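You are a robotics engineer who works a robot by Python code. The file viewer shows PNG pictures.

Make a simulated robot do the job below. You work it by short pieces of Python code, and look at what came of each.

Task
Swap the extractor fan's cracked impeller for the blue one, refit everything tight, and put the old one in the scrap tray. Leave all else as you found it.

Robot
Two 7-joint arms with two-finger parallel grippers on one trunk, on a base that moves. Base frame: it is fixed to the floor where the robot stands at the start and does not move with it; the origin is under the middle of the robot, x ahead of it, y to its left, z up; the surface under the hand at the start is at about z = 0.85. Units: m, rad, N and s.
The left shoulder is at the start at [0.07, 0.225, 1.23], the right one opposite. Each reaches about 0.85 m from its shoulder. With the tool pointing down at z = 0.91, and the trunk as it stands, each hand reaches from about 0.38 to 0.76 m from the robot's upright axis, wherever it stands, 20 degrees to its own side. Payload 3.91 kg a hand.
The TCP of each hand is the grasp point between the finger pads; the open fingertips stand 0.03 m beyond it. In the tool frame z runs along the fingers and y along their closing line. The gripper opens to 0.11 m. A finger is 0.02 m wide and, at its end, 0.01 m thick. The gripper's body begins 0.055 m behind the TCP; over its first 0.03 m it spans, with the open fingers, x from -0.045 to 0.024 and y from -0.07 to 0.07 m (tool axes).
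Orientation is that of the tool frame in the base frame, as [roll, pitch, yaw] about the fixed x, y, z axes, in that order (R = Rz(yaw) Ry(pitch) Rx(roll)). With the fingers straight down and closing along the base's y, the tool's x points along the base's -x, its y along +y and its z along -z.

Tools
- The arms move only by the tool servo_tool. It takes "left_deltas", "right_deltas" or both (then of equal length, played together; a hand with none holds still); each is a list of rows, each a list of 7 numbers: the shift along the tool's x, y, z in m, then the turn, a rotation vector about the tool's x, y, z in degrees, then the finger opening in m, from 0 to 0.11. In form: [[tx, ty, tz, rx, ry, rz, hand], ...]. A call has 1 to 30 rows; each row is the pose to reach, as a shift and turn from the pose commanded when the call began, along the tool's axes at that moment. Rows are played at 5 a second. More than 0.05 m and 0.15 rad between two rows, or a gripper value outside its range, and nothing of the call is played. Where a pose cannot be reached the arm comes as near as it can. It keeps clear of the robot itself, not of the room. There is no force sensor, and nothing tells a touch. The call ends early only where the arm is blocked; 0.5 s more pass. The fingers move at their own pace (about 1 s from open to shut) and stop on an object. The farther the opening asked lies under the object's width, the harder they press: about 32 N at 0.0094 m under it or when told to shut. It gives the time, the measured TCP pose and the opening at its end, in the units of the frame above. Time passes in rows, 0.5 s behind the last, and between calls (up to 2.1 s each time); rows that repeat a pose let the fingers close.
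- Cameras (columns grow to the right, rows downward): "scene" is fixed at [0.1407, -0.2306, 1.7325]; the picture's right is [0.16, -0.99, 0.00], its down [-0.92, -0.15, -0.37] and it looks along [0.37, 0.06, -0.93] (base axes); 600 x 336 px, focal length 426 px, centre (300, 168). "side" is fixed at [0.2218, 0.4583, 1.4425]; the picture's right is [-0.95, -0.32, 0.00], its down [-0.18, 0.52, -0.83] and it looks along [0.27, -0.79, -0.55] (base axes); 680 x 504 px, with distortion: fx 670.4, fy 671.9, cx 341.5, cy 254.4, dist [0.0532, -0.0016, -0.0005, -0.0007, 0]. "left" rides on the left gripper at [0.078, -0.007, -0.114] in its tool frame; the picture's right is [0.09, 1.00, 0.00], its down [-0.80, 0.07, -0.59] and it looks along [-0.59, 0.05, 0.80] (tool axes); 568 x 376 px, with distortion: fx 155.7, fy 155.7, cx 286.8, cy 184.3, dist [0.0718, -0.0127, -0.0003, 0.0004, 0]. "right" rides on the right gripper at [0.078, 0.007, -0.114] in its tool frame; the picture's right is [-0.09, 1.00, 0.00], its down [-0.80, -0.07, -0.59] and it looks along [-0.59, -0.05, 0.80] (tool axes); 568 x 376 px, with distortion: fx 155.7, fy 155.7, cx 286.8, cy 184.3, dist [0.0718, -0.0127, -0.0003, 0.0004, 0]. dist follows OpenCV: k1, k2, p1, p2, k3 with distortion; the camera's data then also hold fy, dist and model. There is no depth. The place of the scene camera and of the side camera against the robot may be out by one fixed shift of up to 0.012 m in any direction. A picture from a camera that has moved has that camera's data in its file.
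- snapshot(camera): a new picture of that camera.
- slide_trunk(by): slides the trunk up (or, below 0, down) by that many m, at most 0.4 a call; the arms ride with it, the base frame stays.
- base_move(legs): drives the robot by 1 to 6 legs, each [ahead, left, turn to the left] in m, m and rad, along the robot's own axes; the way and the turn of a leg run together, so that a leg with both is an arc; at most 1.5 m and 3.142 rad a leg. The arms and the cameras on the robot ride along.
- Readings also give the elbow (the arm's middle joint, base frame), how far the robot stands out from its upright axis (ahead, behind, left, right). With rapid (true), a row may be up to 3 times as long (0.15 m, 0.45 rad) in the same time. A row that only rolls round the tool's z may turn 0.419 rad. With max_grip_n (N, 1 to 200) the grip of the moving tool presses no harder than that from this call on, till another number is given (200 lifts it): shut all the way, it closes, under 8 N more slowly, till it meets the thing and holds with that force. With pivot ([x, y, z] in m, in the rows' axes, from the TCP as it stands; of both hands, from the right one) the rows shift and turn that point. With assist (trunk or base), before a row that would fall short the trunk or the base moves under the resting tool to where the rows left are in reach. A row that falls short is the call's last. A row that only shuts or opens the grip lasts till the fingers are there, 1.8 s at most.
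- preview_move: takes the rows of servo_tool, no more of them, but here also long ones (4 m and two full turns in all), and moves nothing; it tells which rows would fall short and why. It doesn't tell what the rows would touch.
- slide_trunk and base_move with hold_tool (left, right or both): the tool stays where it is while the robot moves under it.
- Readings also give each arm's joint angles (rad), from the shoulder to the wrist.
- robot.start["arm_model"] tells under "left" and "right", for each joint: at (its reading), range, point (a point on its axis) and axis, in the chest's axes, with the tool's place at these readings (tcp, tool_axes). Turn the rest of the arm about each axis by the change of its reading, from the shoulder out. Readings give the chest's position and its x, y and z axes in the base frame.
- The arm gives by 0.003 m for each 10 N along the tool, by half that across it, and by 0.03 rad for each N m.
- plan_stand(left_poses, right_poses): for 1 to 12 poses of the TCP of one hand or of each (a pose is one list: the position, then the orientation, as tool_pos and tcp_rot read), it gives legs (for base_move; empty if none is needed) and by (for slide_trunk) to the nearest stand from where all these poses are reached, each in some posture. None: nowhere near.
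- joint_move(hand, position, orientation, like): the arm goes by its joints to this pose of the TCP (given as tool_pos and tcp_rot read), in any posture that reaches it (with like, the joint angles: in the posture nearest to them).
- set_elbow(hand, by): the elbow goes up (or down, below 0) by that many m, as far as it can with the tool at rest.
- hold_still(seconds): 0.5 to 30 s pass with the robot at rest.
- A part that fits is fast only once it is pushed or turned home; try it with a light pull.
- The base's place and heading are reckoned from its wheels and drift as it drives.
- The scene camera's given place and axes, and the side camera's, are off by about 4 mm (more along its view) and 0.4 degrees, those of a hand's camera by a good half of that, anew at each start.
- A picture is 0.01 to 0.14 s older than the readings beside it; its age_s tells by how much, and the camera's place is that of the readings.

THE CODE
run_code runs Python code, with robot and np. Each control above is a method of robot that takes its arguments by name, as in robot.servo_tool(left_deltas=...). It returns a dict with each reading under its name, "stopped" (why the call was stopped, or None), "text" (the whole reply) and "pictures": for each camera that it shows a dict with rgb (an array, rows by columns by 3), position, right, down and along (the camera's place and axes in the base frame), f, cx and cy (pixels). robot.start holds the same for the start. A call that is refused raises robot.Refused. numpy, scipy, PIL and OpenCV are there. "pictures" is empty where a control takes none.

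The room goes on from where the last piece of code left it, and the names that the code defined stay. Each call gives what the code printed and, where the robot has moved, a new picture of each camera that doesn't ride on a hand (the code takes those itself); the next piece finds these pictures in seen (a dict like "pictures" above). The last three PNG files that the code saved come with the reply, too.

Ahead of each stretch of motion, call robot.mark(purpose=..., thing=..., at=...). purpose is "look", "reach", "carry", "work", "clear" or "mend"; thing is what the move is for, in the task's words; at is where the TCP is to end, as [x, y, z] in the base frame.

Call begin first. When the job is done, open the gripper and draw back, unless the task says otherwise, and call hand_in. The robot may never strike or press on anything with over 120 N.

Request:
begin()

```text
The code runs in /workdir/runs/start0.
time_s: 0.0
left_tool_pos: [0.3063, -0.0225, 1.1173]
left_tcp_rot: [3.14, -0.001, 3.139]
left_opening: 0.1098
left_joint angles: [2.827, 0.098, -2.115, 2.155, -0.487, 0.838, -2.519]
left_elbow: [0.1735, 0.2389, 1.5111]
right_tool_pos: [0.3516, -0.3679, 1.0453]
right_tcp_rot: [3.141, -0.001, -3.141]
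right_opening: 0.11
right_joint angles: [0.0, 2.086, 0.03, 2.232, -1.257, 0.414, 2.307]
right_elbow: [0.0924, -0.4884, 1.3778]
trunk travel left (down, up): [-0.725, 0.215]
robot x, y, heading: [-0.0029, -0.0014, -0.007]
stands out: [0.403, 0.265, 0.313, 0.569]
chest position: [0.0033, -0.0021, 1.2302]
chest axes: [[1.0, 0.0, -0.0026], [0.0, 1.0, 0.0018], [0.0026, -0.0018, 1.0]]
at 0 s; pictures: scene, side
```

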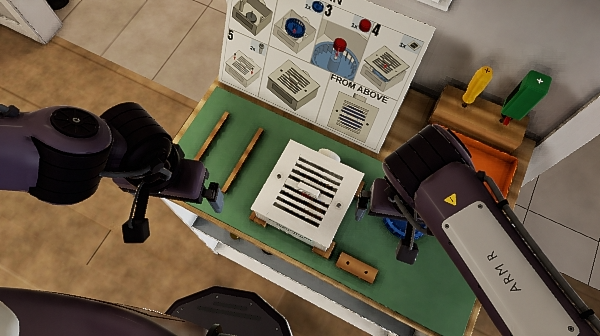

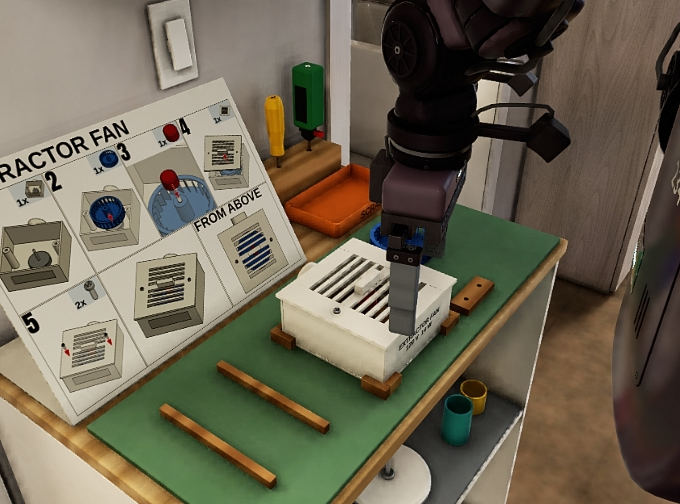

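```python
from PIL import Image
import cv2, json
print({k:(v if k not in('pictures',) else list(v.keys())) for k,v in robot.start.items()})
def save(p,name,crop=None,scale=1):
    im=Image.fromarray(p['rgb'] if isinstance(p,dict) else p)
    if crop: im=im.crop(crop)
    im=im.resize((int(im.width*scale),int(im.height*scale)),Image.LANCZOS)
    im.save(name)
P={}
for c in ['scene','side','left','right']:
    r=robot.snapshot(camera=c)
    P[c]=r['pictures'][c]
    print(c,{k:v for k,v in P[c].items() if k!='rgb'})
save(P['scene'],'a.png',scale=2.5)
save(P['left'],'b.png',scale=2.5)
save(P['right'],'c.png',scale=2.5)
```

```text
{'stopped': None, 'text': 'time_s: 0.0\nleft_tool_pos: [0.3063, -0.0225, 1.1173]\nleft_tcp_rot: [3.14, -0.001, 3.139]\nleft_opening: 0.1098\nleft_joint angles: [2.827, 0.098, -2.115, 2.155, -0.487, 0.838, -2.519]\nleft_elbow: [0.1735, 0.2389, 1.5111]\nright_tool_pos: [0.3516, -0.3679, 1.0453]\nright_tcp_rot: [3.141, -0.001, -3.141]\nright_opening: 0.11\nright_joint angles: [0.0, 2.086, 0.03, 2.232, -1.257, 0.414, 2.307]\nright_elbow: [0.0924, -0.4884, 1.3778]\ntrunk travel left (down, up): [-0.725, 0.215]\nrobot x, y, heading: [-0.0029, -0.0014, -0.007]\nstands out: [0.403, 0.265, 0.313, 0.569]\nchest position: [0.0033, -0.0021, 1.2302]\nchest axes: [[1.0, 0.0, -0.0026], [0.0, 1.0, 0.0018], [0.0026, -0.0018, 1.0]]', 'time_s': 0.0, 'left_tool_pos': [0.3063, -0.0225, 1.1173], 'left_tcp_rot': [3.14, -0.001, 3.139], 'left_opening': 0.1098, 'left_joint angles': [2.827, 0.098, -2.115, 2.155, -0.487, 0.838, -2.519], 'left_elbow': [0.1735, 0.2389, 1.5111], 'right_tool_pos': [0.3516, -0.3679, 1.0453], 'right_tcp_rot': [3.141, -0.001, -3.141], 'right_opening': 0.11, 'right_joint angles': [0.0, 2.086, 0.03, 2.232, -1.257, 0.414, 2.307], 'right_elbow': [0.0924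, -0.4884, 1.3778], 'trunk travel left (down, up)': [-0.725, 0.215], 'robot x, y, heading': [-0.0029, -0.0014, -0.007], 'stands out': [0.403, 0.265, 0.313, 0.569], 'chest position': [0.0033, -0.0021, 1.2302], 'chest axes': [[1.0, 0.0, -0.0026], [0.0, 1.0, 0.0018], [0.0026, -0.0018, 1.0]], 'pictures': ['scene', 'right', 'left', 'side'], 'arm_model': {'left': {'at': [2.82674, 0.09774, -2.11499, 2.15635, -0.4873, 0.83828, -2.51938], 'range': [[-1.15192, 2.96706], [-0.40143, 2.56563], [-2.56563, 2.56563], [0.03491, 2.51327], [-1.46608, 1.46608], [-2.00713, 2.00713], [-3.00197, 3.00197]], 'point': [[0.0668, 0.1572, 0.0001], [0.0668, 0.2272, 0.0], [0.0944, 0.2361, 0.0852], [0.1689, 0.24, 0.2825], [0.2547, 0.0143, 0.1297], [0.3002, -0.0183, 0.0798], [0.3004, -0.0185, 0.0248]], 'axis': [[0.0, -1.0, 0.0018], [-0.9516, 0.0006, 0.3073], [-0.3058, -0.0993, -0.9469], [0.7986, 0.5147, -0.3119], [-0.5413, 0.3879, -0.746], [0.5826, 0.8128, -0.0001], [-0.0031, 0.0023, 1.0]], 'slides': [False, False, False, False, False, False, False], 'tcp': [0.3008, -0.0188, -0.1102], 'tool_axes': [[-1.0, -0.0004, -0.0031], [-0.0004, 1.0, -0.0023], [0.0031, -0.0023, -1.0]]}, 'right': {'at': [0.0, 2.08497, 0.02985, 2.23263, -1.25664, 0.41417, 2.30767], 'range': [[-1.15192, 2.96706], [-0.40143, 2.56563], [-2.56563, 2.56563], [0.03491, 2.51327], [-1.46608, 1.46608], [-2.00713, 2.00713], [-3.00197, 3.00197]], 'point': [[0.0668, -0.1528, 0.0006], [0.0668, -0.2228, 0.0008], [0.0667, -0.3011, 0.0452], [0.0864, -0.4835, 0.1493], [0.3236, -0.3413, 0.0775], [0.3442, -0.3639, 0.0089], [0.3445, -0.364, -0.0461]], 'axis': [[0.0, -1.0, 0.0018], [-1.0, 0.0, -0.0026], [-0.0013, -0.8698, 0.4934], [-0.032, 0.4931, 0.8694], [0.6133, -0.6771, 0.4067], [0.7407, 0.6718, 0.0016], [0.0044, -0.0024, -1.0]], 'slides': [False, False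, False, False, False, False, False], 'tcp': [0.345, -0.3643, -0.1811], 'tool_axes': [[-1.0, 0.0002, -0.0044], [0.0002, 1.0, -0.0024], [0.0044, -0.0024, -1.0]]}}}
scene {'position': array([ 0.1407, -0.2306,  1.7325]), 'right': array([ 0.1615, -0.9869,  0.    ]), 'down': array([-0.9165, -0.1499, -0.3709]), 'along': array([ 0.366 ,  0.0599, -0.9287]), 'f': 425.8, 'cx': 300.0, 'cy': 168.0, 'age_s': 0.069}
side {'position': array([0.2218, 0.4583, 1.4425]), 'right': array([-0.9458, -0.3248,  0.    ]), 'down': array([-0.1798,  0.5235, -0.8329]), 'along': array([ 0.2705, -0.7877, -0.5535]), 'f': 670.4, 'cx': 341.5, 'cy': 254.4, 'fy': 671.9, 'dist': array([ 0.0532, -0.0016, -0.0005, -0.0007,  0.    ]), 'model': 'radial', 'age_s': 0.055}
left {'position': array([ 0.2292, -0.0306,  1.2321]), 'right': array([-0.0876,  0.9962,  0.0015]), 'down': array([0.802 , 0.0696, 0.5932]), 'along': array([ 0.5908,  0.0531, -0.8051]), 'f': 155.7, 'cx': 286.8, 'cy': 184.3, 'fy': 155.7, 'dist': array([ 0.0718, -0.0127, -0.0003,  0.0004,  0.    ]), 'model': 'radial', 'age_s': 0.033}
right {'position': array([ 0.2723, -0.3619,  1.159 ]), 'right': array([0.0885, 0.9961, 0.0016]), 'down': array([ 0.8016, -0.0721,  0.5934]), 'along': array([ 0.5911, -0.0512, -0.8049]), 'f': 155.7, 'cx': 286.8, 'cy': 184.3, 'fy': 155.7, 'dist': array([ 0.0718, -0.0127, -0.0003,  0.0004,  0.    ]), 'model': 'radial', 'age_s': 0.032}
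at 0 s; pictures: a.png, b.png, c.png
```

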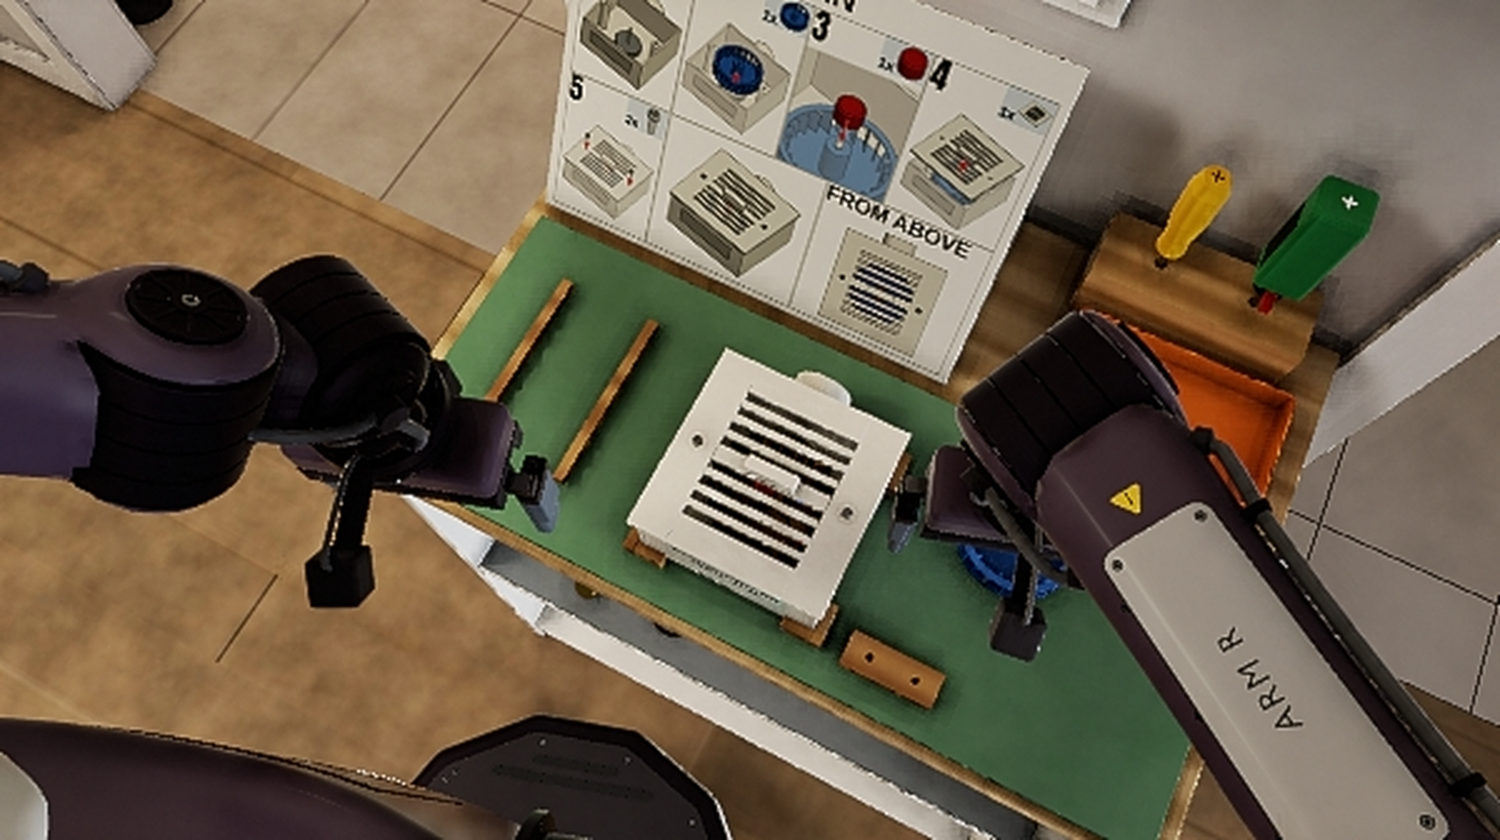

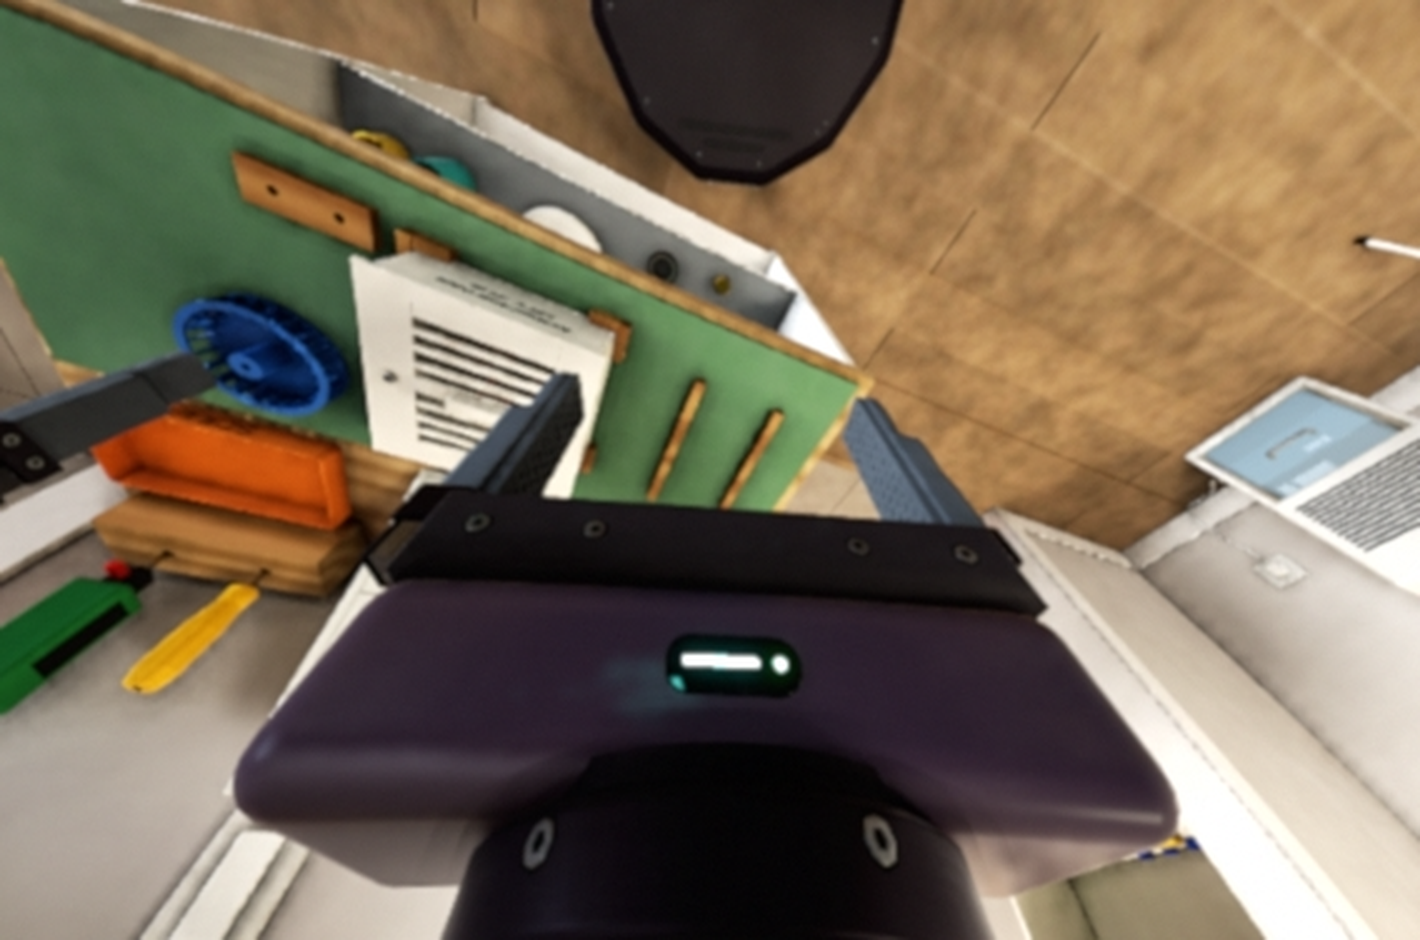

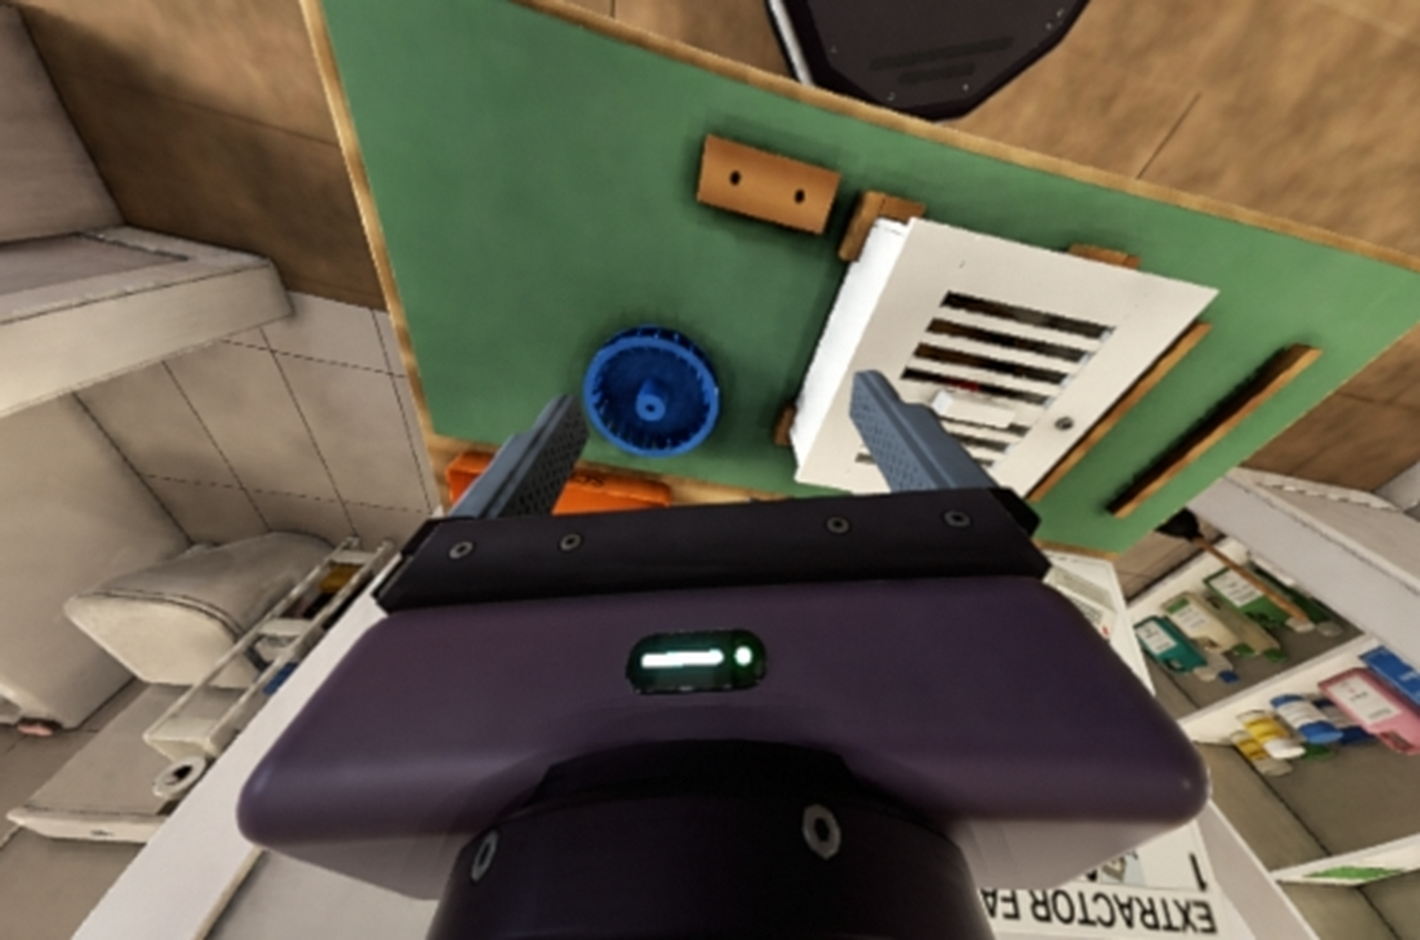

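```python
save(P['side'],'a.png',crop=(0,60,320,430),scale=4)
save(P['side'],'b.png',crop=(240,40,420,260),scale=6)
save(P['side'],'c.png',crop=(260,200,510,410),scale=6)
```

```text
at 0 s; pictures: a.png, b.png, c.png
```

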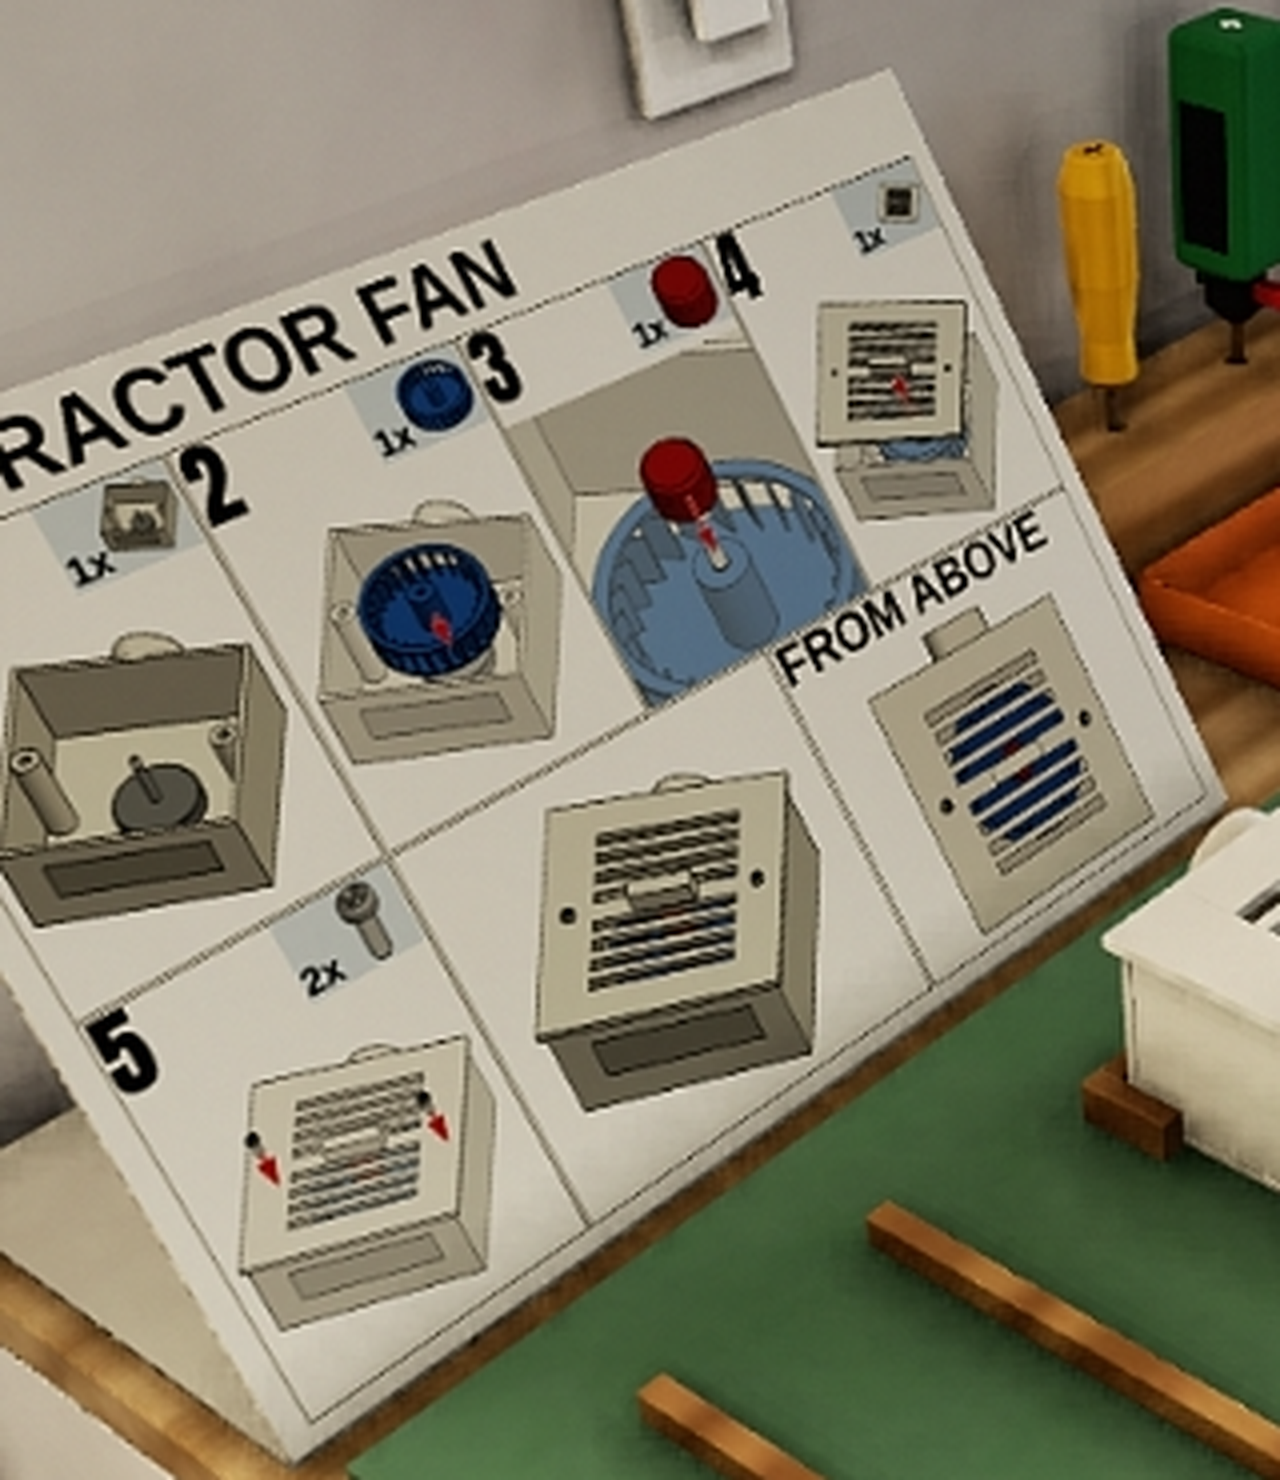

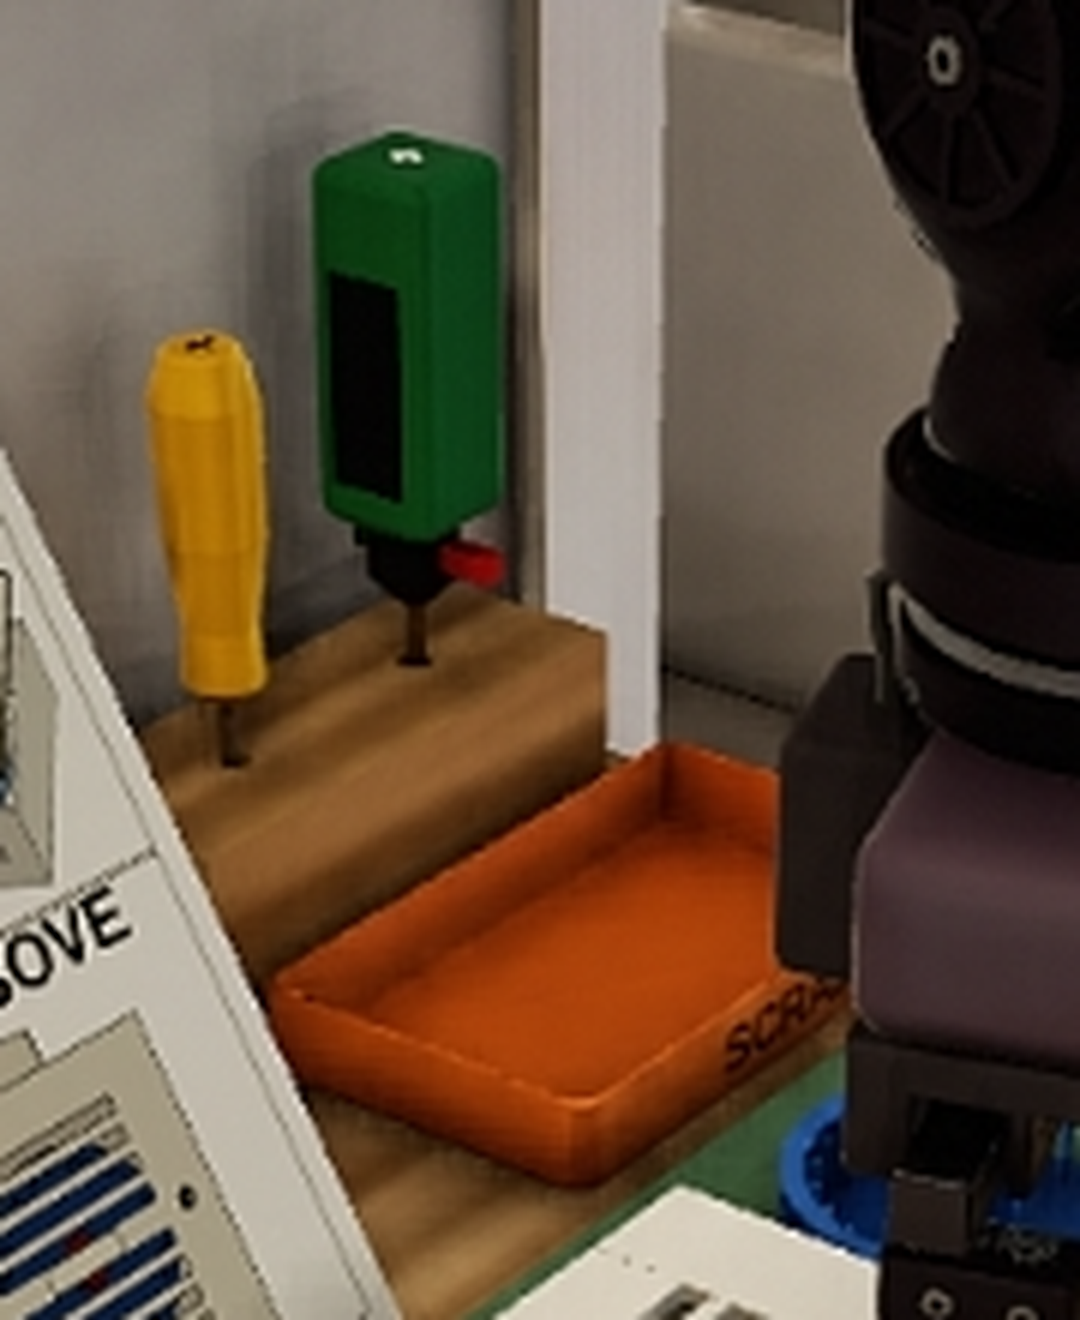

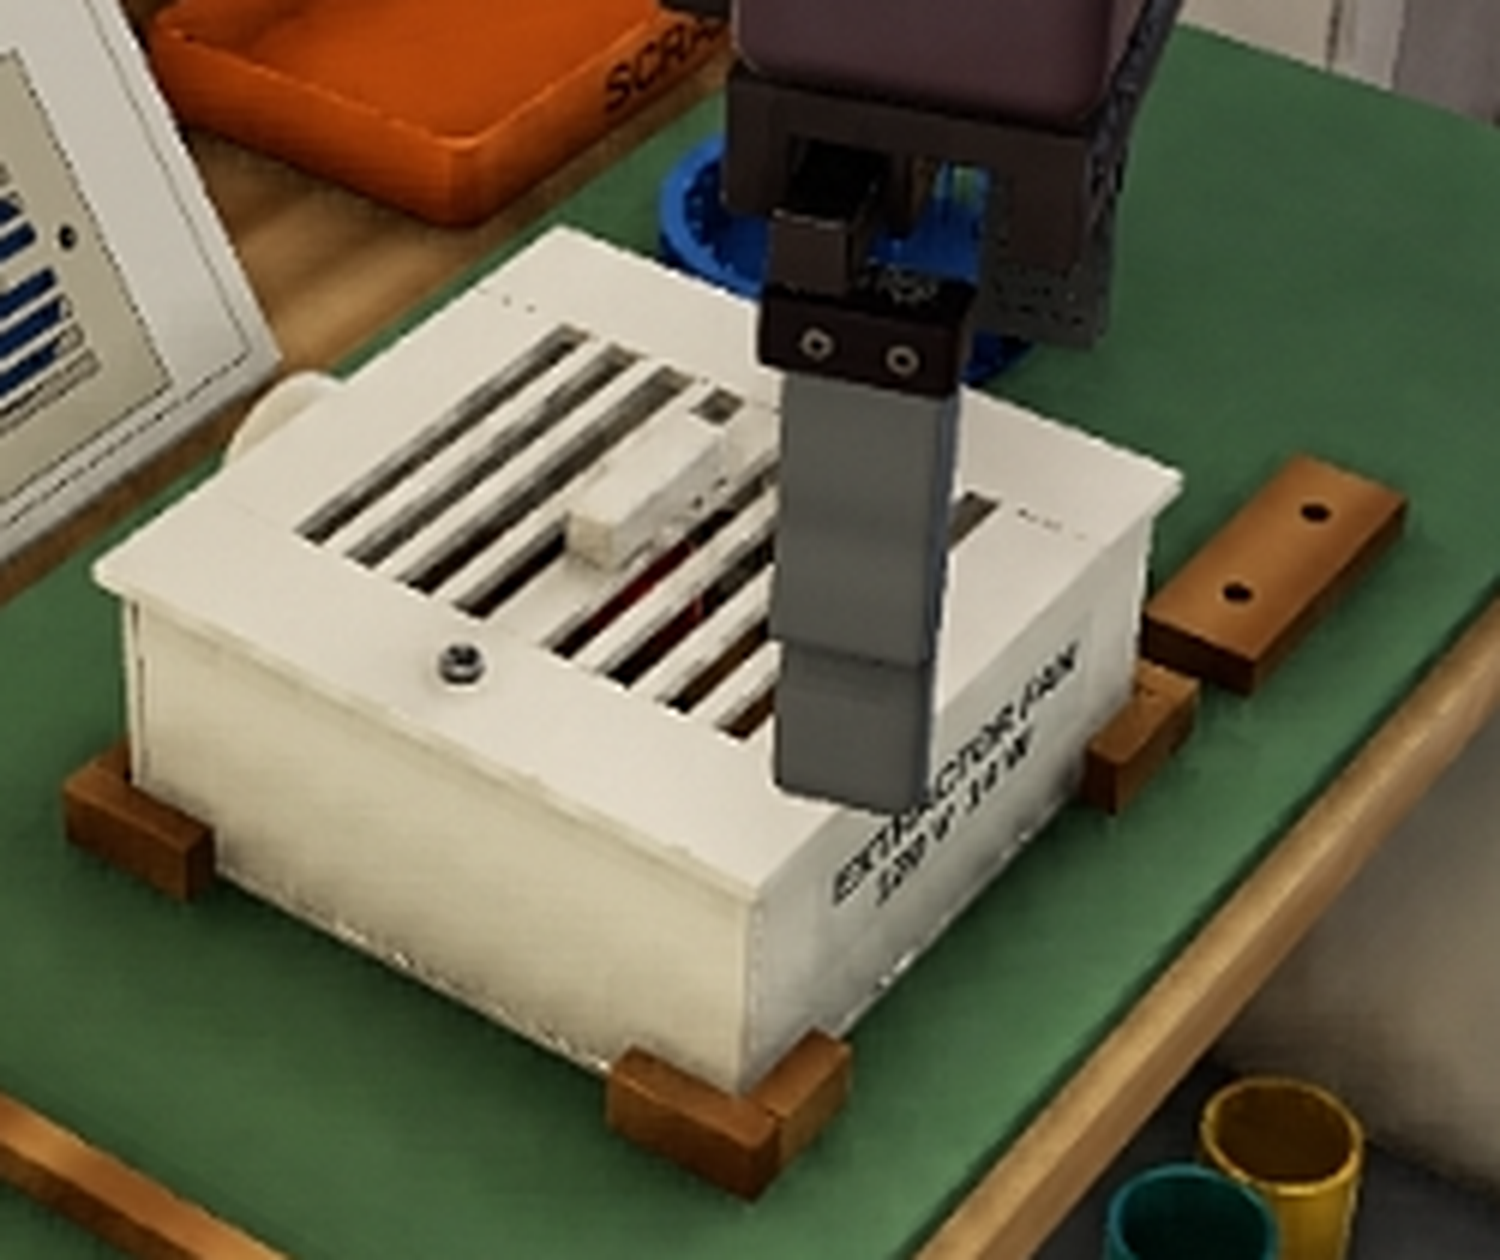

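```python
save(P['scene'],'a.png',crop=(210,0,440,160),scale=6)
save(P['scene'],'b.png',crop=(420,50,570,210),scale=8)
save(P['scene'],'c.png',crop=(235,130,395,295),scale=8)
```

```text
at 0 s; pictures: a.png, b.png, c.png
```

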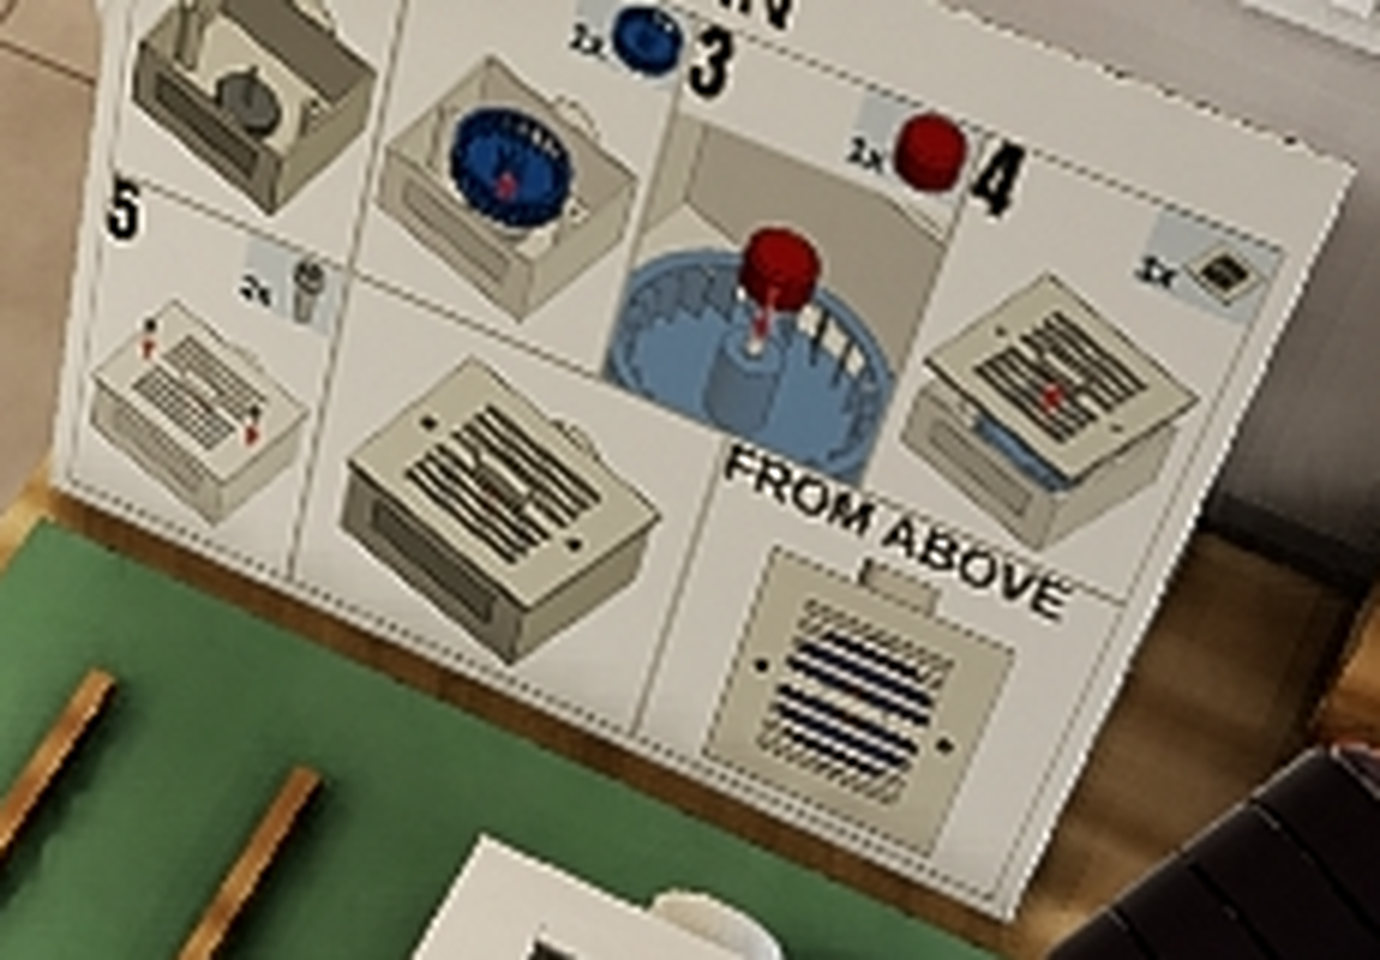

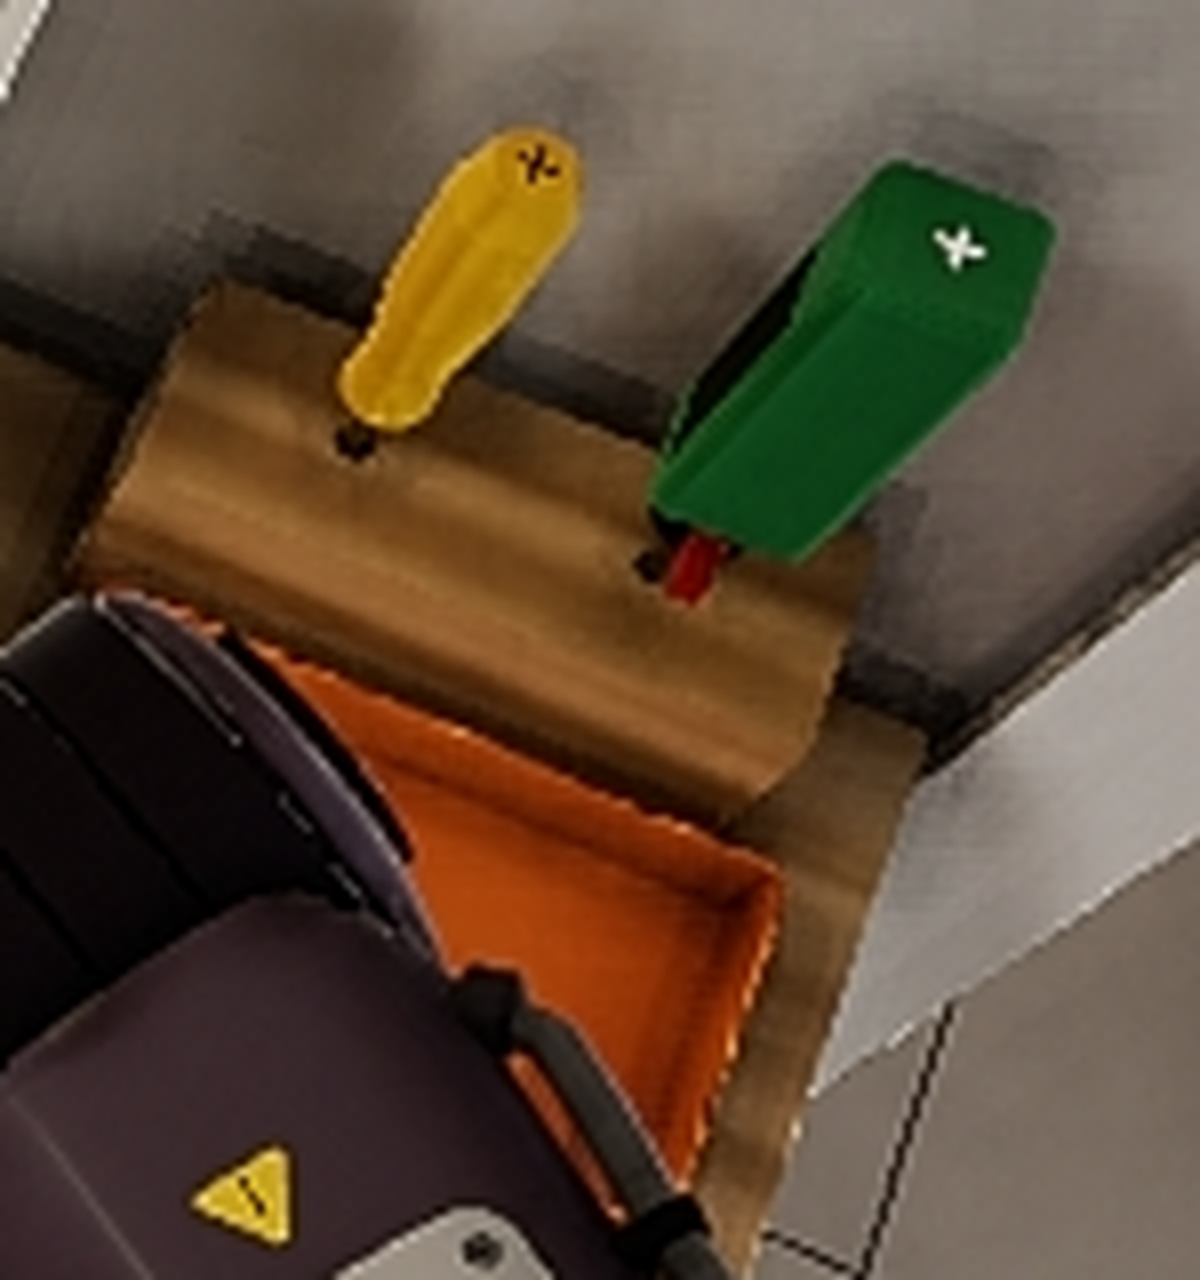

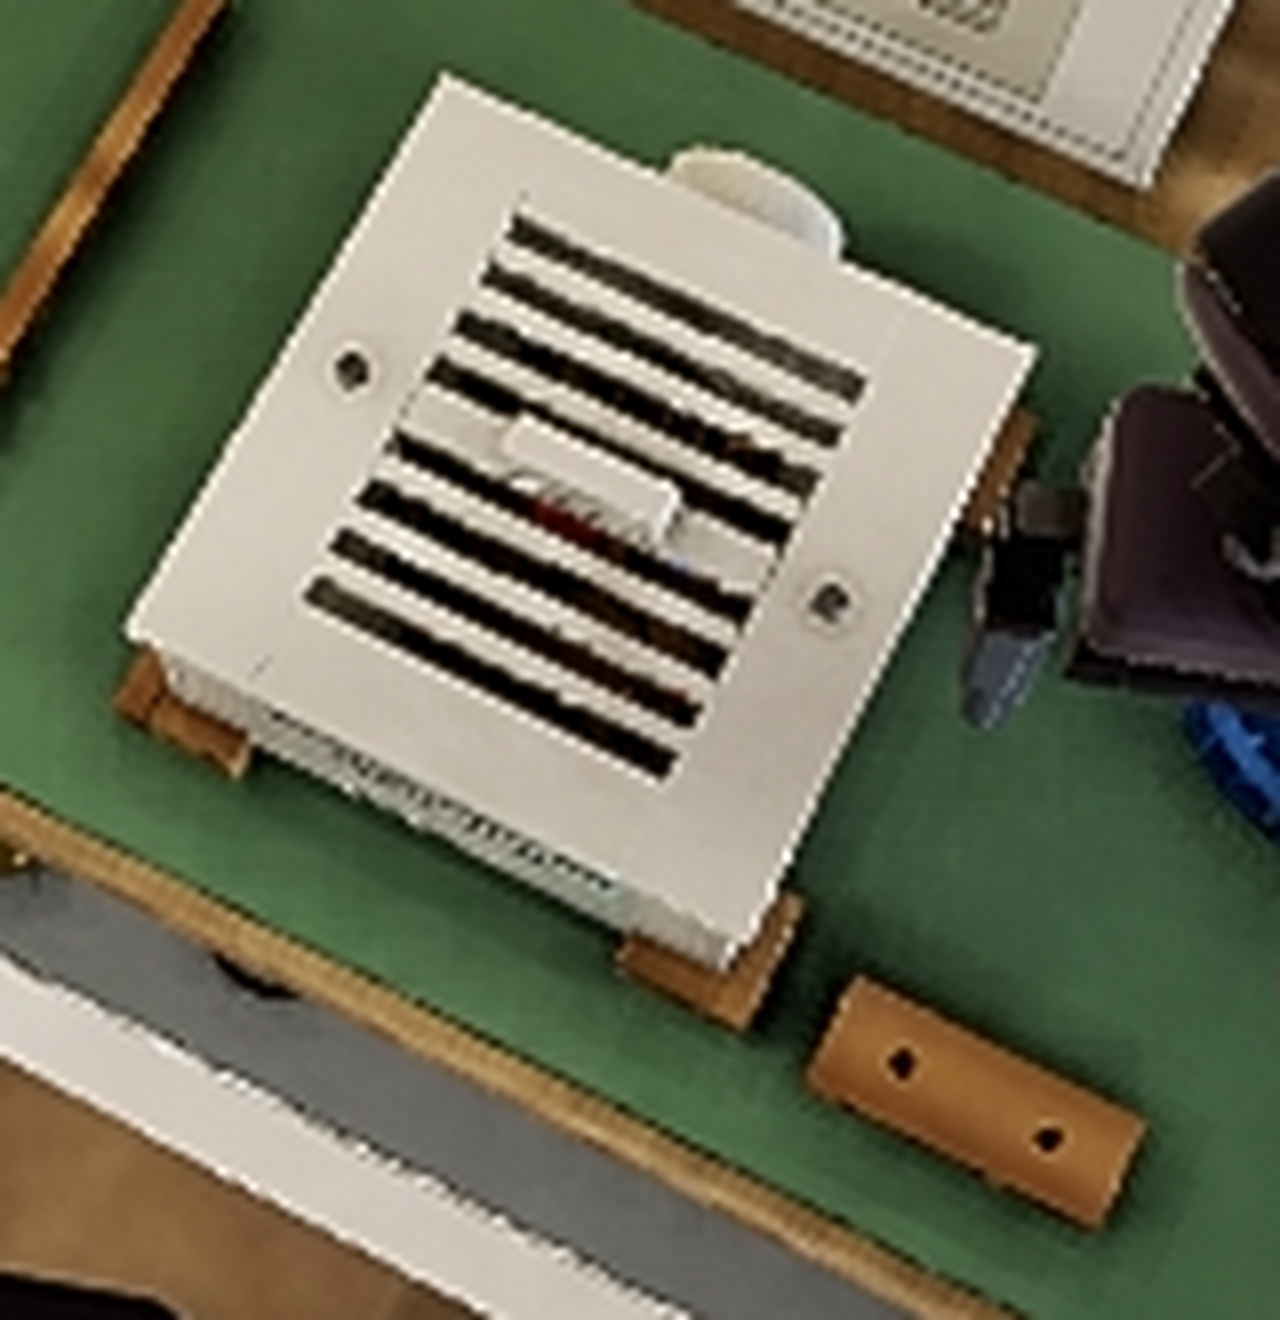

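```python
from scipy.spatial.transform import Rotation as Rot
from scipy.optimize import least_squares
np.set_printoptions(precision=4,suppress=True,linewidth=150)
def Kd(p):
    return np.array([[p['f'],0,p['cx']],[0,p.get('fy',p['f']),p['cy']],[0,0,1.]]), np.array(p.get('dist',np.zeros(5)),float)
def Rc(p):
    M=np.array([p['right'],p['down'],p['along']],float)
    U,_,Vt=np.linalg.svd(M); return U@Vt
def ray(p,uv):
    K,d=Kd(p)
    n=cv2.undistortPointsIter(np.array([[uv]],float),K,d,None,None,(3,100,1e-10))[0,0]
    v=Rc(p).T@np.array([n[0],n[1],1]); return np.array(p['position'],float),v/np.linalg.norm(v)
def proj(p,X):
    K,d=Kd(p); X=np.atleast_2d(np.array(X,float))
    Xc=(X-p['position'])@Rc(p).T
    return cv2.projectPoints(Xc,np.zeros(3),np.zeros(3),K,d)[0].reshape(-1,2).squeeze()
def onz(p,uv,z):
    o,v=ray(p,uv); return o+v*(z-o[2])/v[2]
def tri(obs):
    A=np.zeros((3,3));b=np.zeros(3)
    for p,uv in obs:
        o,v=ray(p,uv);M=np.eye(3)-np.outer(v,v);A+=M;b+=M@o
    X=np.linalg.solve(A,b)
    r=least_squares(lambda X:np.concatenate([proj(p,X)-uv for p,uv in obs]),X)
    return r.x,r.fun.round(1)
def C(x0,y0,s): return lambda u,v:np.array([x0+u/s,y0+v/s])
sc=C(235,130,8);sb=C(420,50,8);dc=C(260,200,6);db=C(240,40,6);f25=C(0,0,2.5)
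S,D,L,R_=P['scene'],P['side'],P['left'],P['right']
pts={
'lidBL':[(S,sc(445,73)),(D,dc(95,570))],
'lidBR':[(S,sc(1037,347)),(D,dc(560,227)),(L,f25(372,455)),(R_,f25(797,480))],
'lidFL':[(S,sc(127,632)),(D,dc(760,890)),(L,f25(613,333)),(R_,f25(1218,290))],
'lidFR':[(S,sc(730,945)),(D,dc(1182,478)),(L,f25(351,257)),(R_,f25(914,217))],
'scrL':[(S,sc(352,370)),(D,dc(461,660)),(R_,f25(1065,423))],
'scrR':[(S,sc(828,602)),(L,f25(390,376))],
'h1':[(S,sc(902,1063)),(D,dc(1237,593)),(L,f25(339,217)),(R_,f25(799,195))],
'h2':[(S,sc(1048,1139)),(D,dc(1315,512)),(L,f25(272,189)),(R_,f25(735,177))],
'ytop':[(S,sb(537,163)),(D,db(201,344))],
'yhole':[(S,sb(354,442)),(D,db(235,762))],
'gtop':[(S,sb(959,247)),(D,db(406,156))],
'ghole':[(S,sb(652,567)),(D,db(415,660))],
'red':[(S,sb(685,590)),(D,db(490,568)),(L,f25(117,569))],
'bluehub':[(L,f25(245,367)),(R_,f25(650,404))],
'rail1b':[(S,f25(568,283)),(D,[165,407])],
'rail2b':[(S,f25(653,322)),(D,[221,364])],
}
for k,o in pts.items(): print(k,*tri(o))
save(L,'a.png',crop=(0,180,160,300),scale=8)
save(R_,'b.png',crop=(220,110,310,200),scale=12)
```

```text
lidBL [ 0.5168 -0.1495  0.9357] [ 0.1 -0.7  0.4  0.2]
lidBR [ 0.467  -0.3156  0.932 ] [ 3.2 -0.1  1.8 -0.3  3.  -0.9  1.3  1.8]
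lidFL [ 0.3554 -0.1036  0.928 ] [ 2.8  1.2  4.2  3.2 -0.4  9.1  0.6  0.5]
lidFR [ 0.3049 -0.2647  0.9299] [5.6 0.6 4.3 0.4 2.7 0.8 2.1 2.4]
scrL [ 0.4335 -0.1458  0.933 ] [ 2.9 -0.5  1.4  2.2  1.2  2.5]
scrR [ 0.3837 -0.266   0.9463] [0.2 1.4 0.2 1.3]
h1 [ 0.2944 -0.3103  0.8686] [3.9 0.6 4.3 0.2 1.9 1.6 2.  2.1]
h2 [ 0.2818 -0.3483  0.8692] [ 3.9  0.5  4.7 -0.1  1.7  1.6  2.2  1.9]
ytop [ 0.6695 -0.5067  1.0461] [-0.  -1.   0.7  0.5]
yhole [ 0.6671 -0.5081  0.9205] [ 0.  -1.2  0.8  0.5]
gtop [ 0.6405 -0.5896  1.0749] [-0.  -1.3  1.   0.6]
ghole [ 0.6413 -0.5876  0.9215] [ 0.1 -1.5  1.1  0.6]
red [ 0.6108 -0.5796  0.9613] [ 0.7 -1.2  2.4 -0.6  1.8  0.6]
bluehub [ 0.4127 -0.426   0.8899] [ 0.1 -0.9  0.1  0.8]
rail1b [0.5866 0.011  0.8751] [ 0.  -0.7  0.3  0.2]
rail2b [ 0.5603 -0.0733  0.8739] [ 0.  -0.6  0.3  0.2]
at 0 s; pictures: a.png, b.png
```

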